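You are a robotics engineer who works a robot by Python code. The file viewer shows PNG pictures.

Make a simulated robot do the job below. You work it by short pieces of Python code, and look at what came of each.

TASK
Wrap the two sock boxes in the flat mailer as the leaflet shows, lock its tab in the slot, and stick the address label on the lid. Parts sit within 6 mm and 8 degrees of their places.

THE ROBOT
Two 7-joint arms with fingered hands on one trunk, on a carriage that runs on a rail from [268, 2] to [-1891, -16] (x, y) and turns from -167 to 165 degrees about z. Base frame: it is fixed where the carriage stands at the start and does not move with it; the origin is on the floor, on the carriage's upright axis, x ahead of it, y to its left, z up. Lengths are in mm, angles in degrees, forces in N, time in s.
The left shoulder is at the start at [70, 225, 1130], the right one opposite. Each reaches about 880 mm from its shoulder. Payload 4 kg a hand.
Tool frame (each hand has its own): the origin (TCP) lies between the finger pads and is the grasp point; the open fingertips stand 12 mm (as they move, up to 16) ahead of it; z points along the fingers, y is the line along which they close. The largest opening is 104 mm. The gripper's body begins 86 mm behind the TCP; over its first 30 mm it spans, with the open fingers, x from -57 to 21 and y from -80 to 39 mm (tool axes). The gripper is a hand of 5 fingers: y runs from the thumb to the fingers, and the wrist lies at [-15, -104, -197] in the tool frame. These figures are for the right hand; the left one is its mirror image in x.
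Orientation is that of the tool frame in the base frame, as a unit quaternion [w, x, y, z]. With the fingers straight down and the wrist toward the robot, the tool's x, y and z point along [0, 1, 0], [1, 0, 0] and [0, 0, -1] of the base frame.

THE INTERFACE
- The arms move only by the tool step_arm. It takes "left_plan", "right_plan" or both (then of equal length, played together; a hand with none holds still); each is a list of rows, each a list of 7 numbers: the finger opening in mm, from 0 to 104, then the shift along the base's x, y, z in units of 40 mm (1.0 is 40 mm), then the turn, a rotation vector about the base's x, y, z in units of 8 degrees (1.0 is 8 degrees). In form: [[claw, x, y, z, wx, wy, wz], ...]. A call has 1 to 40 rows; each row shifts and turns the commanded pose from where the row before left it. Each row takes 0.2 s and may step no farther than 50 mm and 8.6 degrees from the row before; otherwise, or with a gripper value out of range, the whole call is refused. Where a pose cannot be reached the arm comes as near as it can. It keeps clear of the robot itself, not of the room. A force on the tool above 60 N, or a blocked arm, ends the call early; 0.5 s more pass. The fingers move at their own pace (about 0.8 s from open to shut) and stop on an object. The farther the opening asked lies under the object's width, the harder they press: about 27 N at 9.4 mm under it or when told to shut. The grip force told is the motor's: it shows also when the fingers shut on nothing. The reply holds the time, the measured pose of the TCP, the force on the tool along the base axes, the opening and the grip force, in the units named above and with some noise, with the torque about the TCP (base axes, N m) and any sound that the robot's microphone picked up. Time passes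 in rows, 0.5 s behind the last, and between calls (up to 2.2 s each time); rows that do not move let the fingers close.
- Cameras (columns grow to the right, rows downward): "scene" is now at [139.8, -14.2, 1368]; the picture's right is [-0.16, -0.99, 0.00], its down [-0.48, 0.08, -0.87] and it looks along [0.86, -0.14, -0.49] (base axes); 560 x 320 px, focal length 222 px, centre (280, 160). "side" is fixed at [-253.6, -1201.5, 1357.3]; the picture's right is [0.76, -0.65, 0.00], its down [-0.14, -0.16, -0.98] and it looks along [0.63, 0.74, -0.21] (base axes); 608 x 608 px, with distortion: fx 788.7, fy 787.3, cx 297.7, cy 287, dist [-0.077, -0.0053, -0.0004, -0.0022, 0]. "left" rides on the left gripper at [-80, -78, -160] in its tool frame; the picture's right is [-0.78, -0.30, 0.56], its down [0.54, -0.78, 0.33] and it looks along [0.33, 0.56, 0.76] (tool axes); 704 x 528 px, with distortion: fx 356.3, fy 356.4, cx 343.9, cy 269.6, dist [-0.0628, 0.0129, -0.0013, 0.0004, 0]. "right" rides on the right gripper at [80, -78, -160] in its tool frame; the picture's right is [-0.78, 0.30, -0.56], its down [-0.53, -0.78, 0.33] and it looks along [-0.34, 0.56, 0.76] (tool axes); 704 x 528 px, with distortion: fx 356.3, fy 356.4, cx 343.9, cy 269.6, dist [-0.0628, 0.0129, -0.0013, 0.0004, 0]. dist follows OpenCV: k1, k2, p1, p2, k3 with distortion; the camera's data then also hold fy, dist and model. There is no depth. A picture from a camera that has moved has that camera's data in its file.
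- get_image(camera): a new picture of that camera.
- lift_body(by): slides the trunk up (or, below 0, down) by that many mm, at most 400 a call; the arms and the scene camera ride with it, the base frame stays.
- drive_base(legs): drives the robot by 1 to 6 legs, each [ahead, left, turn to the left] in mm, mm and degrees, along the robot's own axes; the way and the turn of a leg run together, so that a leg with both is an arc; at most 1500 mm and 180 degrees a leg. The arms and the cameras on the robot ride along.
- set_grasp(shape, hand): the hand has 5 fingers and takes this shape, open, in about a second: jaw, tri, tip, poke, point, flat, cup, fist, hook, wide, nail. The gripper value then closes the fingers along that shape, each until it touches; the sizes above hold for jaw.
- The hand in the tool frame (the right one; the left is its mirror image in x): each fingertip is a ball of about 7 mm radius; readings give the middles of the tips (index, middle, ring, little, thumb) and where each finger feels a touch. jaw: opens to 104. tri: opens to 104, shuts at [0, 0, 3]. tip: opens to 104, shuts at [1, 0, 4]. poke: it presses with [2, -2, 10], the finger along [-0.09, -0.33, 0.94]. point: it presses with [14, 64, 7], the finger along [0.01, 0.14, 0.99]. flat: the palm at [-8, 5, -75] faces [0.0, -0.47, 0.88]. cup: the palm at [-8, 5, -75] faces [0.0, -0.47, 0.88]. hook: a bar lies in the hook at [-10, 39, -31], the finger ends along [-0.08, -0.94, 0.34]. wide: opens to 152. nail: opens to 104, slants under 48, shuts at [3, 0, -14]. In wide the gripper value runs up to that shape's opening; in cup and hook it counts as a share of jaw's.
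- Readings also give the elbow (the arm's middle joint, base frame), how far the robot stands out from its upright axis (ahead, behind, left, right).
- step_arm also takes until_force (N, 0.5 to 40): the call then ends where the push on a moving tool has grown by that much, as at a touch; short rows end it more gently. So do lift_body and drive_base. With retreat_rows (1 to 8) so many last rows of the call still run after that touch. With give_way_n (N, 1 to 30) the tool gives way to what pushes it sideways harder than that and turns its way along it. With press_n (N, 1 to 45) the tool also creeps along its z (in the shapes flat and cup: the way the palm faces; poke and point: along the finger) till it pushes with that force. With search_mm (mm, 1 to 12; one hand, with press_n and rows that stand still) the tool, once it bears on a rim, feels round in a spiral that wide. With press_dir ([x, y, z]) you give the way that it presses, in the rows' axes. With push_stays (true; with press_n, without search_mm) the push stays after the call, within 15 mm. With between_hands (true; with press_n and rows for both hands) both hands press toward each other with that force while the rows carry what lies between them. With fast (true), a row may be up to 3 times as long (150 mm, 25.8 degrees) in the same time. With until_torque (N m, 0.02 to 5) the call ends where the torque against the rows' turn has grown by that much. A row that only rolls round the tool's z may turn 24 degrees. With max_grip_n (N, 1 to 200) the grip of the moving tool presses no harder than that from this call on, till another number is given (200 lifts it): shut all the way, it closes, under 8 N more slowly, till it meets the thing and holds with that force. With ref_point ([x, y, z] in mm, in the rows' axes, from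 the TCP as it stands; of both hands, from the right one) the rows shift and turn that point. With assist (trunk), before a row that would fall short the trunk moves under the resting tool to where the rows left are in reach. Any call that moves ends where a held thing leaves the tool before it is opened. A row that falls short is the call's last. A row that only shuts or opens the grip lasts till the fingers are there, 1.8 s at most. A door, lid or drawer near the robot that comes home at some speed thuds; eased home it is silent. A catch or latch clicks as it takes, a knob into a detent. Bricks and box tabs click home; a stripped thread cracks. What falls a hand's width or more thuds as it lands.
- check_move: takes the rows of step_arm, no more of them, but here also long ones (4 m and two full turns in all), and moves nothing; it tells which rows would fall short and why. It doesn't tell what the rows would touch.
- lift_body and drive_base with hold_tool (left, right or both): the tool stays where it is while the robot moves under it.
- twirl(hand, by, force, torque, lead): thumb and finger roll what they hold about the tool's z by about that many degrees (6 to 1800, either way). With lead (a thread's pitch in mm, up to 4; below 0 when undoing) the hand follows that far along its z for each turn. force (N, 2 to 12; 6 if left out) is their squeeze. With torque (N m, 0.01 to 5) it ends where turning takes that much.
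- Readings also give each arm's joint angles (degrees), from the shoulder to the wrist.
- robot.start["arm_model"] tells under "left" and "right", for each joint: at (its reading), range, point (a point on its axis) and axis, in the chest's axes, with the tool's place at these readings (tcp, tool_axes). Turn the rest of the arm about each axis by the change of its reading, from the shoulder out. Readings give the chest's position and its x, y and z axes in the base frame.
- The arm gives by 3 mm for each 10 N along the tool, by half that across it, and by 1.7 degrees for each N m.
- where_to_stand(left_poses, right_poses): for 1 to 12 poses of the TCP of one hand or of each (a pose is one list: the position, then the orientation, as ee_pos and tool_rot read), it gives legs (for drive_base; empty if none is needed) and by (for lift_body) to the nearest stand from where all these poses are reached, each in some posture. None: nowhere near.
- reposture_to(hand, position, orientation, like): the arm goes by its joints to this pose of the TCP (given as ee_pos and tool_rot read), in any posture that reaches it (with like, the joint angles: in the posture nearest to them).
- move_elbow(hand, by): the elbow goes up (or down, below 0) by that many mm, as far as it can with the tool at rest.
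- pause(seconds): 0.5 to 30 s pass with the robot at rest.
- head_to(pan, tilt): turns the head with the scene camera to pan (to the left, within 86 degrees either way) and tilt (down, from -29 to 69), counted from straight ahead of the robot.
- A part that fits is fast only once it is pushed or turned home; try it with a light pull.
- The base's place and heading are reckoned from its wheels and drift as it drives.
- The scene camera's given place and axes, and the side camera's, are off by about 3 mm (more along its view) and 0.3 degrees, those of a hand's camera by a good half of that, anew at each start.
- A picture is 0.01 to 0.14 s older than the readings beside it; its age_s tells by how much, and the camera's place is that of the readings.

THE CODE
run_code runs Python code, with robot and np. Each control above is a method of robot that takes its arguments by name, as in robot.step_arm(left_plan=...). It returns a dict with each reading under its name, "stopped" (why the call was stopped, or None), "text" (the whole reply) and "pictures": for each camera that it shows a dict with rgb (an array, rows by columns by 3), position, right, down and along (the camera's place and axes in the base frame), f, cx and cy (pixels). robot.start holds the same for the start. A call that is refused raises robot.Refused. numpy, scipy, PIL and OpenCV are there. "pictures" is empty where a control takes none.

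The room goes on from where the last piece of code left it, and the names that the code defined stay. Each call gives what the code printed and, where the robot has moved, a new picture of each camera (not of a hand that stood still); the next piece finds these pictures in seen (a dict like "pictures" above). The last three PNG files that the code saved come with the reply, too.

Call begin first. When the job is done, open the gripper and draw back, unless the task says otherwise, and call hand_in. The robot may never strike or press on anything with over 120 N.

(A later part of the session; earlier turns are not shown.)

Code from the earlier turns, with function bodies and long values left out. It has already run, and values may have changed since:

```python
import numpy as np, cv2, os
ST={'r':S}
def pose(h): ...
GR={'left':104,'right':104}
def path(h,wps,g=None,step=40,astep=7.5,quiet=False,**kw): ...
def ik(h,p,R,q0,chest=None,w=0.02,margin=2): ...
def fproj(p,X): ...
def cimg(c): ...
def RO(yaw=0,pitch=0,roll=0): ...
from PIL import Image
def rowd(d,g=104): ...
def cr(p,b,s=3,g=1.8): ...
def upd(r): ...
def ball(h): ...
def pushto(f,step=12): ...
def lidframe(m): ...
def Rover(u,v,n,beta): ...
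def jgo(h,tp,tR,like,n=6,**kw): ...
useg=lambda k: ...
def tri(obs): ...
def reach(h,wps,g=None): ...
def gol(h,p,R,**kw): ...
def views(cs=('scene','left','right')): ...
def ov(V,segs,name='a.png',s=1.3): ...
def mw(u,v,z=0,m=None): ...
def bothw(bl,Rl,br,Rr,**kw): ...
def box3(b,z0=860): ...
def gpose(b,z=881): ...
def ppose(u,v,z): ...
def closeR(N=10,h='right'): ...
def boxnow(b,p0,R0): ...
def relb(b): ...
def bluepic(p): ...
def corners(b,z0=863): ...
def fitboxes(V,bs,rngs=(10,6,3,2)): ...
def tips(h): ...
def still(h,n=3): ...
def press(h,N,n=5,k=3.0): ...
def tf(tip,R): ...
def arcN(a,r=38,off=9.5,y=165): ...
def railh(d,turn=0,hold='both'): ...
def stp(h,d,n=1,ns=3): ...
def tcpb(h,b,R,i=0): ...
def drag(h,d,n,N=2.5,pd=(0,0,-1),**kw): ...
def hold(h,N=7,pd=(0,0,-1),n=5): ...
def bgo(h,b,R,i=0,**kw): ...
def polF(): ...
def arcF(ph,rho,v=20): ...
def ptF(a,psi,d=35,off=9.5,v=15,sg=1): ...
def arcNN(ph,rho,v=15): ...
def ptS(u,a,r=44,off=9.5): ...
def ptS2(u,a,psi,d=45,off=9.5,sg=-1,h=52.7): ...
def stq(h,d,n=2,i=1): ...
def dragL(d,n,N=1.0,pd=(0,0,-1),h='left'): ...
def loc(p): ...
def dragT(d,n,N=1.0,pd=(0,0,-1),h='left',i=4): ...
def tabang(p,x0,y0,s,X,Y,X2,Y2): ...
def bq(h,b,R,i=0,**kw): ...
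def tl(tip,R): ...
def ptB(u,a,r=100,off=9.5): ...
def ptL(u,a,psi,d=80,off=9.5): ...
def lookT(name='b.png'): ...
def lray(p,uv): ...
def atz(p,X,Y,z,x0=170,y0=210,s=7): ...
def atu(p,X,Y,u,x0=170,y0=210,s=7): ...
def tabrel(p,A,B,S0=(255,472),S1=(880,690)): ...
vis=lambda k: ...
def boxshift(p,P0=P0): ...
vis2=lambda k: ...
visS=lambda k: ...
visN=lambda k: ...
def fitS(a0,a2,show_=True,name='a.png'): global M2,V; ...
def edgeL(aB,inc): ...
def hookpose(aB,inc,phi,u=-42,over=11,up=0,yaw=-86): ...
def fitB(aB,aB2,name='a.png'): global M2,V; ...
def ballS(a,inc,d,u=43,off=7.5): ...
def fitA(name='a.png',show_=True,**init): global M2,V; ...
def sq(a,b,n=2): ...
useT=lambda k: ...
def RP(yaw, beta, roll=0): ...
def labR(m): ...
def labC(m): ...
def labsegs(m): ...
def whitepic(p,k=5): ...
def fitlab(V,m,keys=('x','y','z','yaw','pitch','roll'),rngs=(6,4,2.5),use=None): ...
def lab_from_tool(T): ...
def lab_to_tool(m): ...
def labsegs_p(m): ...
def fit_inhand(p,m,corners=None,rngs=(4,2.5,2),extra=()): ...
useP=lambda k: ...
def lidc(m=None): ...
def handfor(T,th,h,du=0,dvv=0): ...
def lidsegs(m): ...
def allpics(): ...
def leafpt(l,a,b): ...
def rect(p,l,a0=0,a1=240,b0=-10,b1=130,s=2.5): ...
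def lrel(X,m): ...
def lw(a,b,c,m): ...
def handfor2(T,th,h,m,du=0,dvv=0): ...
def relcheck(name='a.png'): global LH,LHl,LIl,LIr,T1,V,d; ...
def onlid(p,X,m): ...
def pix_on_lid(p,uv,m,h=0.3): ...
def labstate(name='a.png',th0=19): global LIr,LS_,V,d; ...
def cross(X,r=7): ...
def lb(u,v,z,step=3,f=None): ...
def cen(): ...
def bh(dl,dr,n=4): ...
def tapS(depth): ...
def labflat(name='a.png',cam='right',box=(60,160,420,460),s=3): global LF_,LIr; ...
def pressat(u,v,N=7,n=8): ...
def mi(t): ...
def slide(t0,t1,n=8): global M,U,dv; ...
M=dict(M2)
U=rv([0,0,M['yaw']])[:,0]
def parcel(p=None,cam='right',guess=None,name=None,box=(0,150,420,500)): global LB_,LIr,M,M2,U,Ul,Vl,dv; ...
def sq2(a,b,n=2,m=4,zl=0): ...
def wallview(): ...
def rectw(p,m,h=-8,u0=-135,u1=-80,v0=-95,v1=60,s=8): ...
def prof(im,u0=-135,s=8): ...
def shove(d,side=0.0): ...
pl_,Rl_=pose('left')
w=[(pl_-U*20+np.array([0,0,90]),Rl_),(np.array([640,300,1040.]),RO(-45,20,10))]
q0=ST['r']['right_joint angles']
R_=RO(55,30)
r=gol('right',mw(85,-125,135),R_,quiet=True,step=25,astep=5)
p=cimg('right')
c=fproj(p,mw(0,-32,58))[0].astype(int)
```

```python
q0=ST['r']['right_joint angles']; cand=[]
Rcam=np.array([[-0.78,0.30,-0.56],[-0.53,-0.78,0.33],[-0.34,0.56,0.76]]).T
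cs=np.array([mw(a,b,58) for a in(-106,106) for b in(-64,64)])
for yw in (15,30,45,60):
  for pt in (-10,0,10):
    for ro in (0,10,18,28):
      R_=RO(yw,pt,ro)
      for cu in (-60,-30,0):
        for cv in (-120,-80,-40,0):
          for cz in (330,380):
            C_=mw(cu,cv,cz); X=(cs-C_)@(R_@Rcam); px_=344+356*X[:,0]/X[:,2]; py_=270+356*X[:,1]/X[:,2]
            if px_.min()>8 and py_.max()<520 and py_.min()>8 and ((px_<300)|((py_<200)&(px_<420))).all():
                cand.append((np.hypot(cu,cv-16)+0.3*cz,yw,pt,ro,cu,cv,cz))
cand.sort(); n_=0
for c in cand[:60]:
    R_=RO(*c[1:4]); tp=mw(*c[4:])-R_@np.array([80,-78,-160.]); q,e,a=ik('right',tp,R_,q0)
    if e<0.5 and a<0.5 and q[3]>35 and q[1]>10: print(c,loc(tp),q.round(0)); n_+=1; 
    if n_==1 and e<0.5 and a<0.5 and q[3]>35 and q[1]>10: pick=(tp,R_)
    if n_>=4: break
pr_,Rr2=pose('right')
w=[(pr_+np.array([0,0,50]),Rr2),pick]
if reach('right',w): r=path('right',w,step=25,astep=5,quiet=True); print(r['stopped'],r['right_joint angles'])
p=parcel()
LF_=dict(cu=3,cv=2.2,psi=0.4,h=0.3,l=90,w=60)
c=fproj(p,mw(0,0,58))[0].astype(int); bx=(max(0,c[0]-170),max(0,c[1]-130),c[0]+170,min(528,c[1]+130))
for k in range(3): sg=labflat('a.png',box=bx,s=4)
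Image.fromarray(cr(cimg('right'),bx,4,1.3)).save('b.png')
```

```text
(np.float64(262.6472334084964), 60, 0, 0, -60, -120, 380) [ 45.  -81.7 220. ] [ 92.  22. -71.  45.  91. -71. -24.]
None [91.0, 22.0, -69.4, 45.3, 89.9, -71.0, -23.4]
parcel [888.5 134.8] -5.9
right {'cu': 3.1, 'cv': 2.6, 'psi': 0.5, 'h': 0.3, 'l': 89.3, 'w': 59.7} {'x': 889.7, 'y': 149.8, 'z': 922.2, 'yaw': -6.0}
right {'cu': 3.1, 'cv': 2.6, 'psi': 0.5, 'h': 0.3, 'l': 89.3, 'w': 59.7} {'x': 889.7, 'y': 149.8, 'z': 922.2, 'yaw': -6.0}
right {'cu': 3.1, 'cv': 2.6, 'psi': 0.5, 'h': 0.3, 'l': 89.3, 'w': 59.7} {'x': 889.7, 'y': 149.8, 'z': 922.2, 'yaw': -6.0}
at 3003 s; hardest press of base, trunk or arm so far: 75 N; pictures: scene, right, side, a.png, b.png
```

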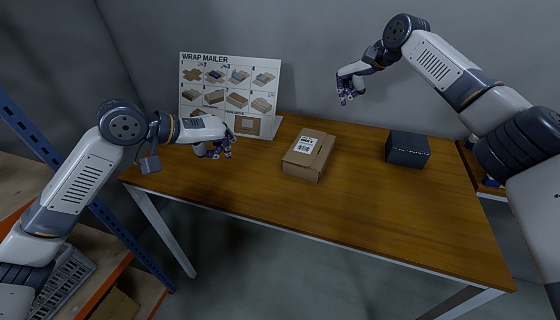

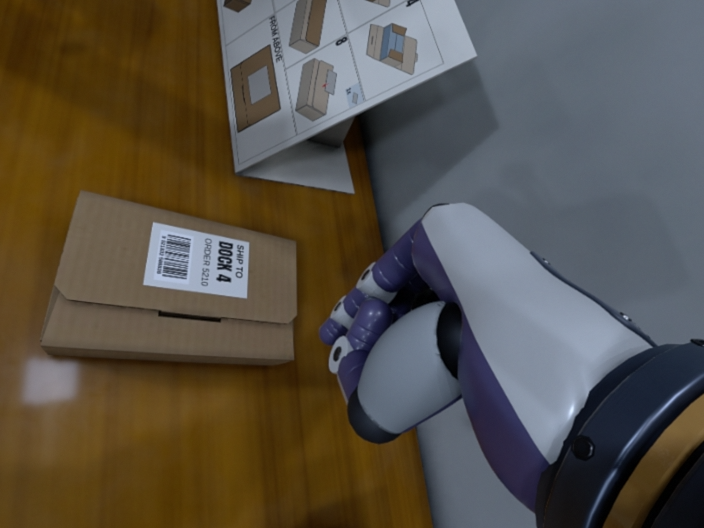

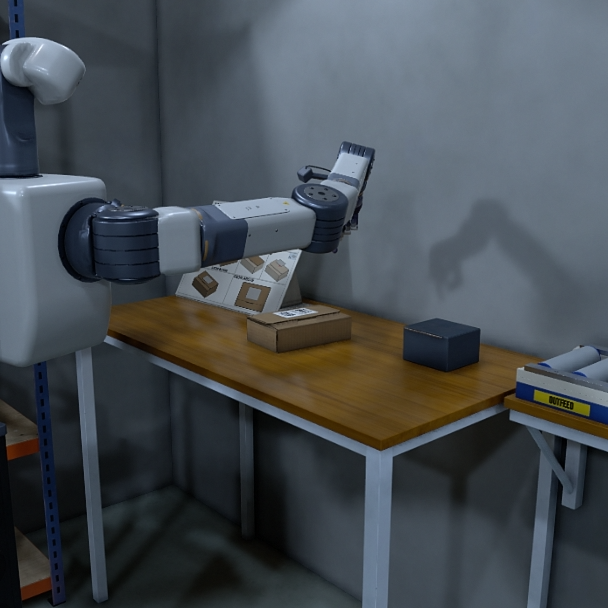

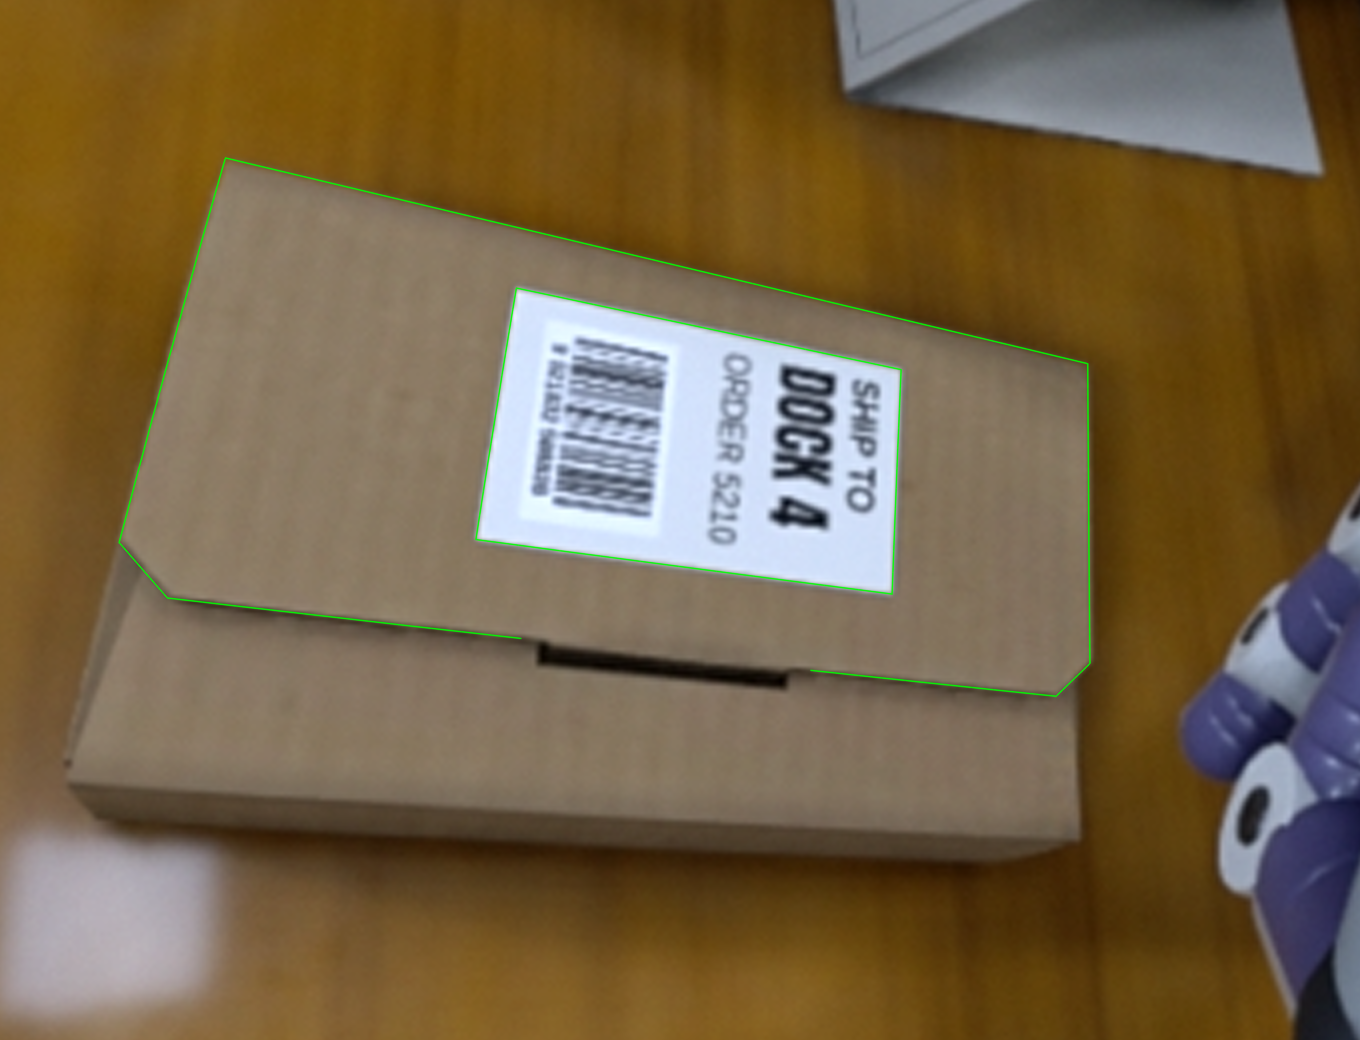

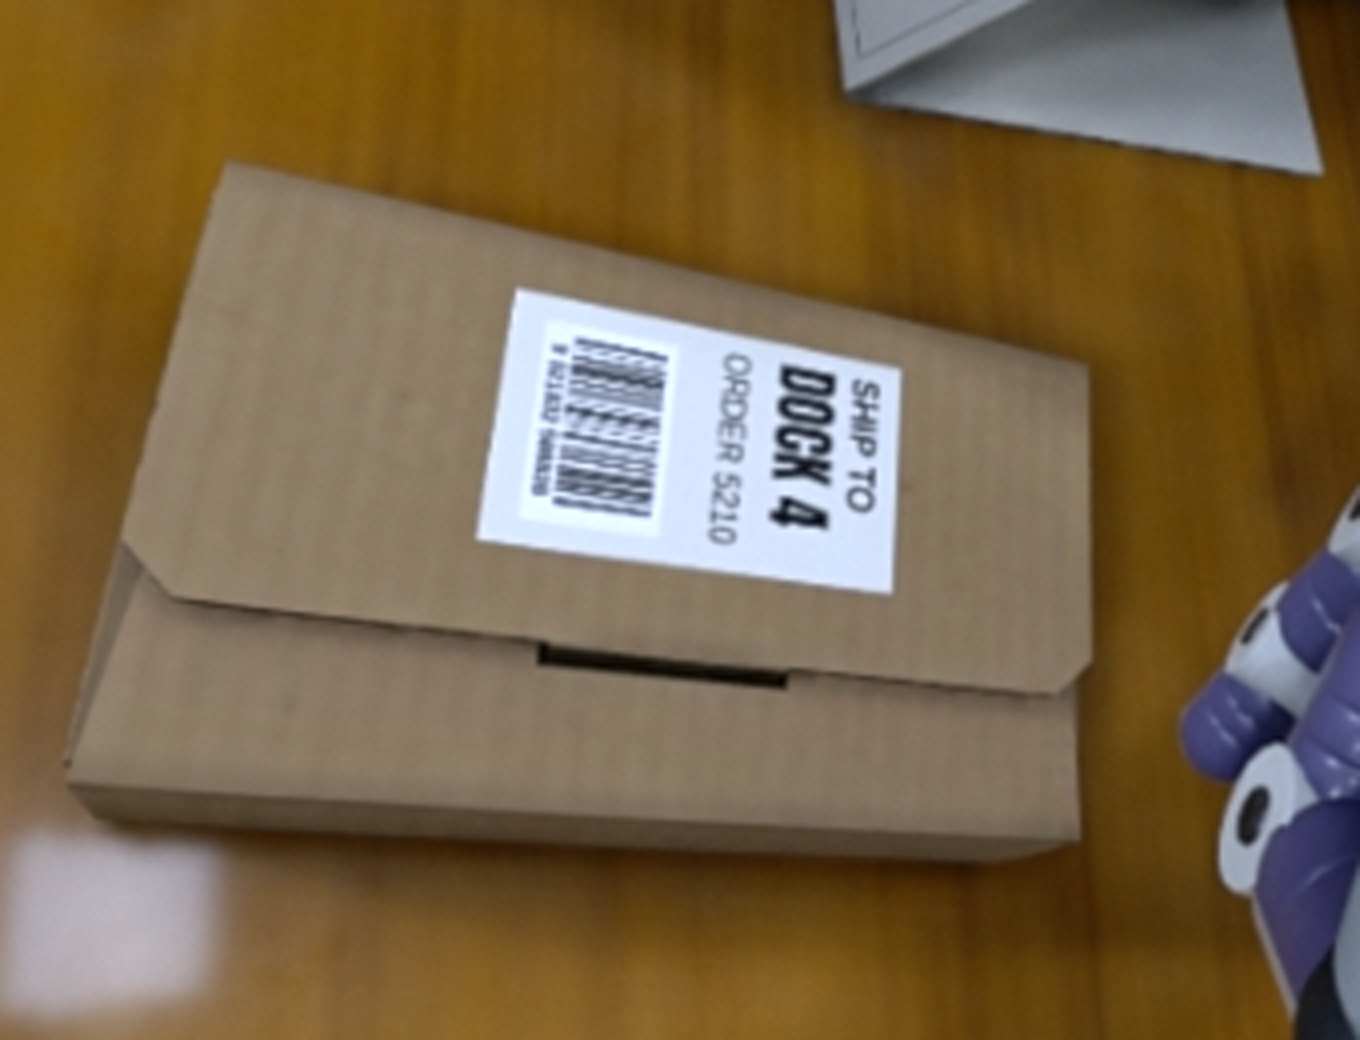

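```python
ST['r'].pop('heard',None)
pa=cimg('right')
upd(robot.pause(seconds=20)); pb=cimg('right')
A=np.dstack([pa['rgb'].mean(2),pb['rgb'].mean(2),pb['rgb'].mean(2)])[170:390,20:320]
Image.fromarray(cv2.resize(np.clip(A*1.4,0,255).astype('u1'),None,fx=4,fy=4,interpolation=cv2.INTER_CUBIC)).save('a.png')
r=gol('right',np.array([660,-130,1090.]),RO(35,10),quiet=True,step=30,astep=5); print(r['stopped'],r['right_joint angles'])
r=gol('left',np.array([590,330,1070.]),RO(-35,10),quiet=True,step=30,astep=5); print(r['stopped'],r['left_joint angles'],r['left_elbow'])
upd(robot.set_grasp(shape='jaw',hand='right')); upd(robot.set_grasp(shape='jaw',hand='left')); GR['left']=GR['right']=104
r=upd(robot.step_arm(left_plan=[rowd((0,0,0),104)]*4,right_plan=[rowd((0,0,0),104)]*4))
print(r['left_mean force'],r['right_mean force'],ST['r'].get('heard'),[ (k,r[k]) for k in r if 'open' in k or 'gripper' in k])
upd(robot.pause(seconds=10))
Image.fromarray(np.hstack([cr(cimg('scene'),(165,40,445,200),3,1.3),cv2.resize(cr(cimg('side'),(160,200,490,390),3,1.3),(833,480))])).save('b.png')
```

```text
None [84.1, 84.0, -65.6, 136.1, 76.7, -64.3, 36.8]
None [45.6, 51.0, -20.1, 118.4, 81.1, -82.2, -2.7] [258.8, 533.0, 1043.6]
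[-0.12, -0.13, -0.1] [-0.15, -0.14, -0.08] None []
at 3041 s; hardest press of base, trunk or arm so far: 75 N; pictures: scene, right, left, side, a.png, b.png
```

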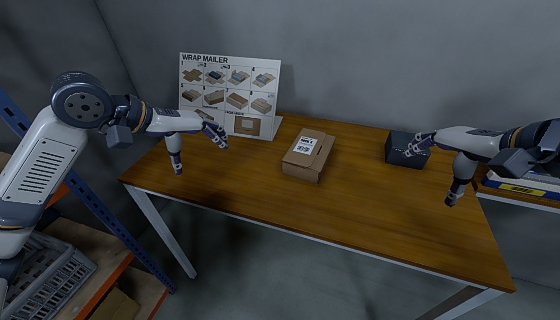

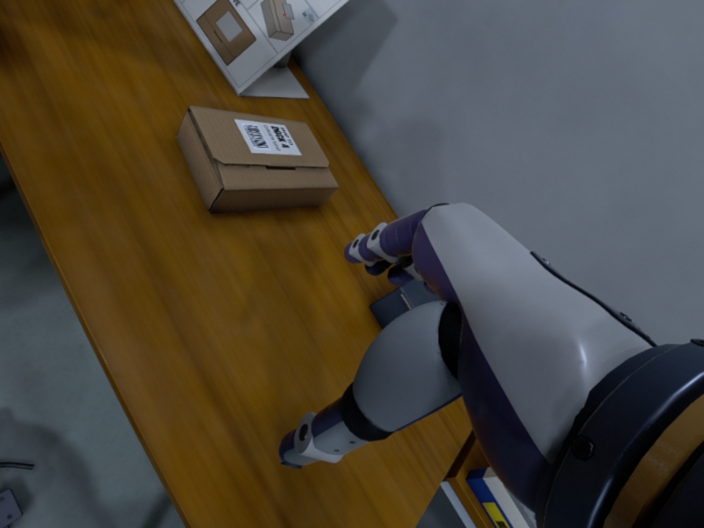

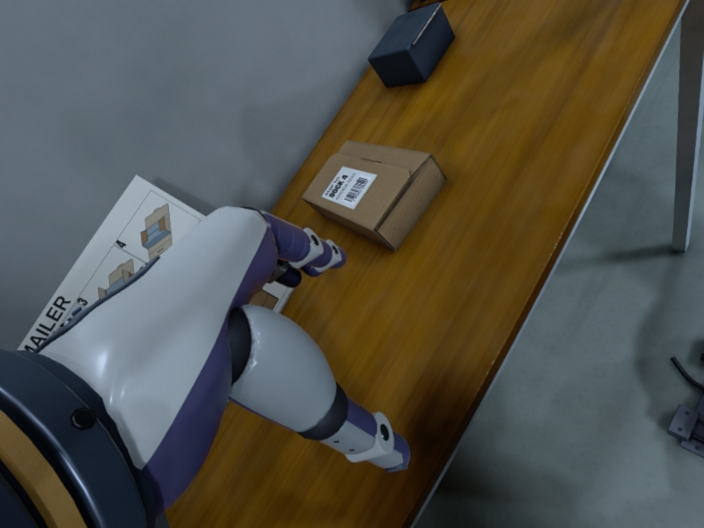

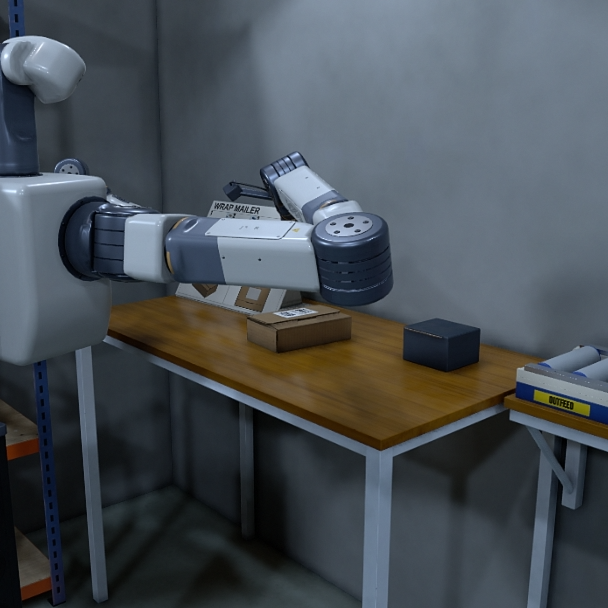

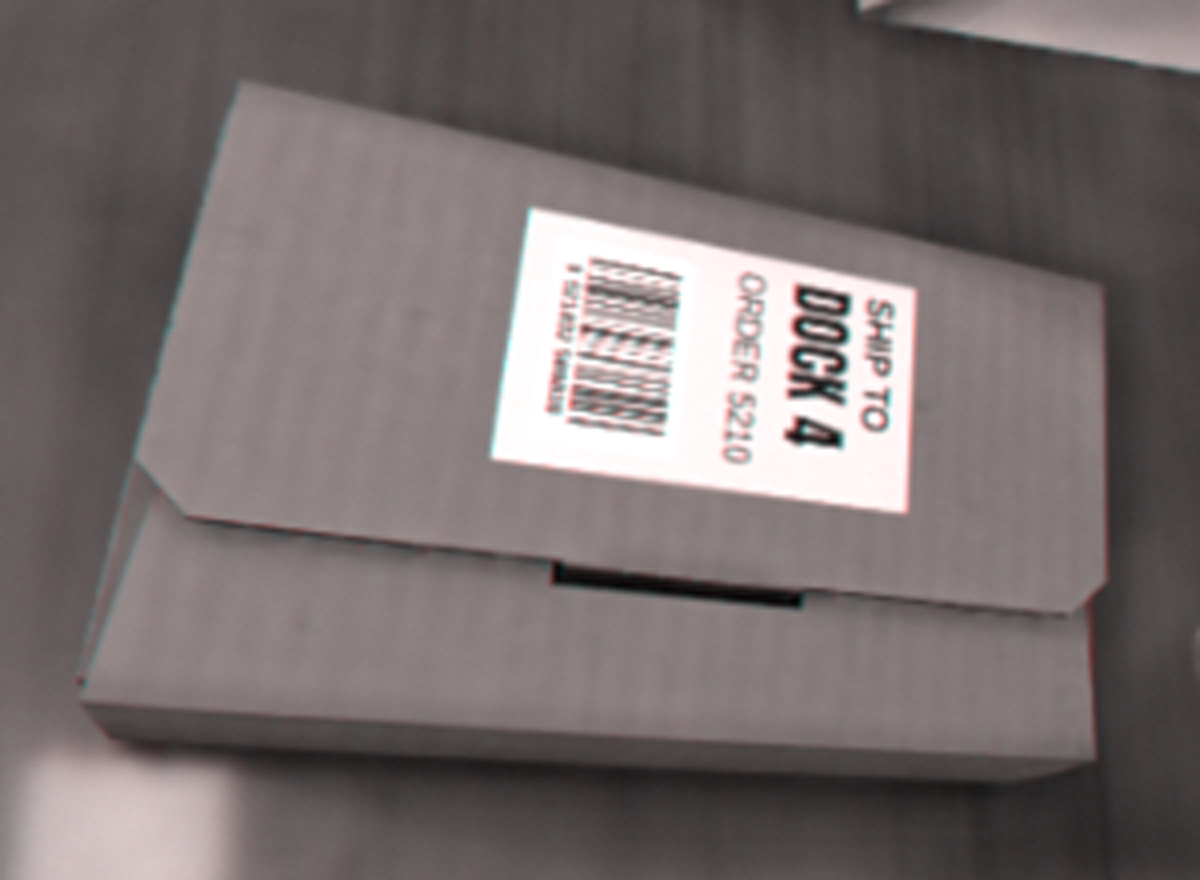

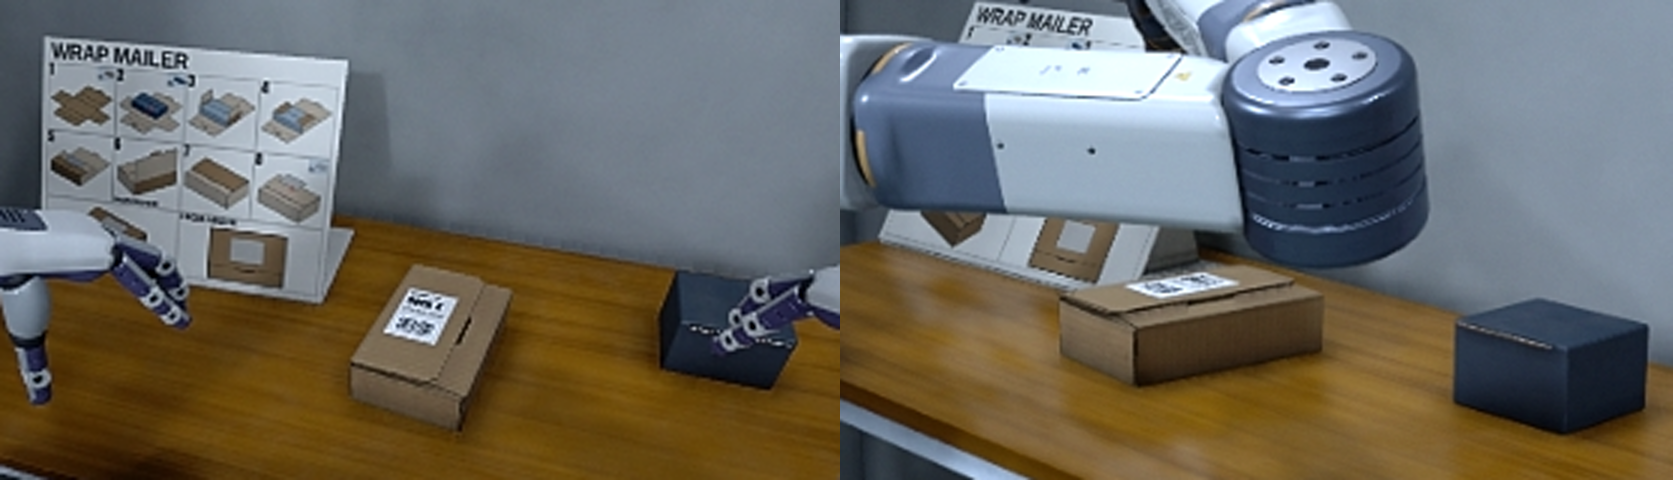

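Request:
hand_in()

```text
Handed in.
```

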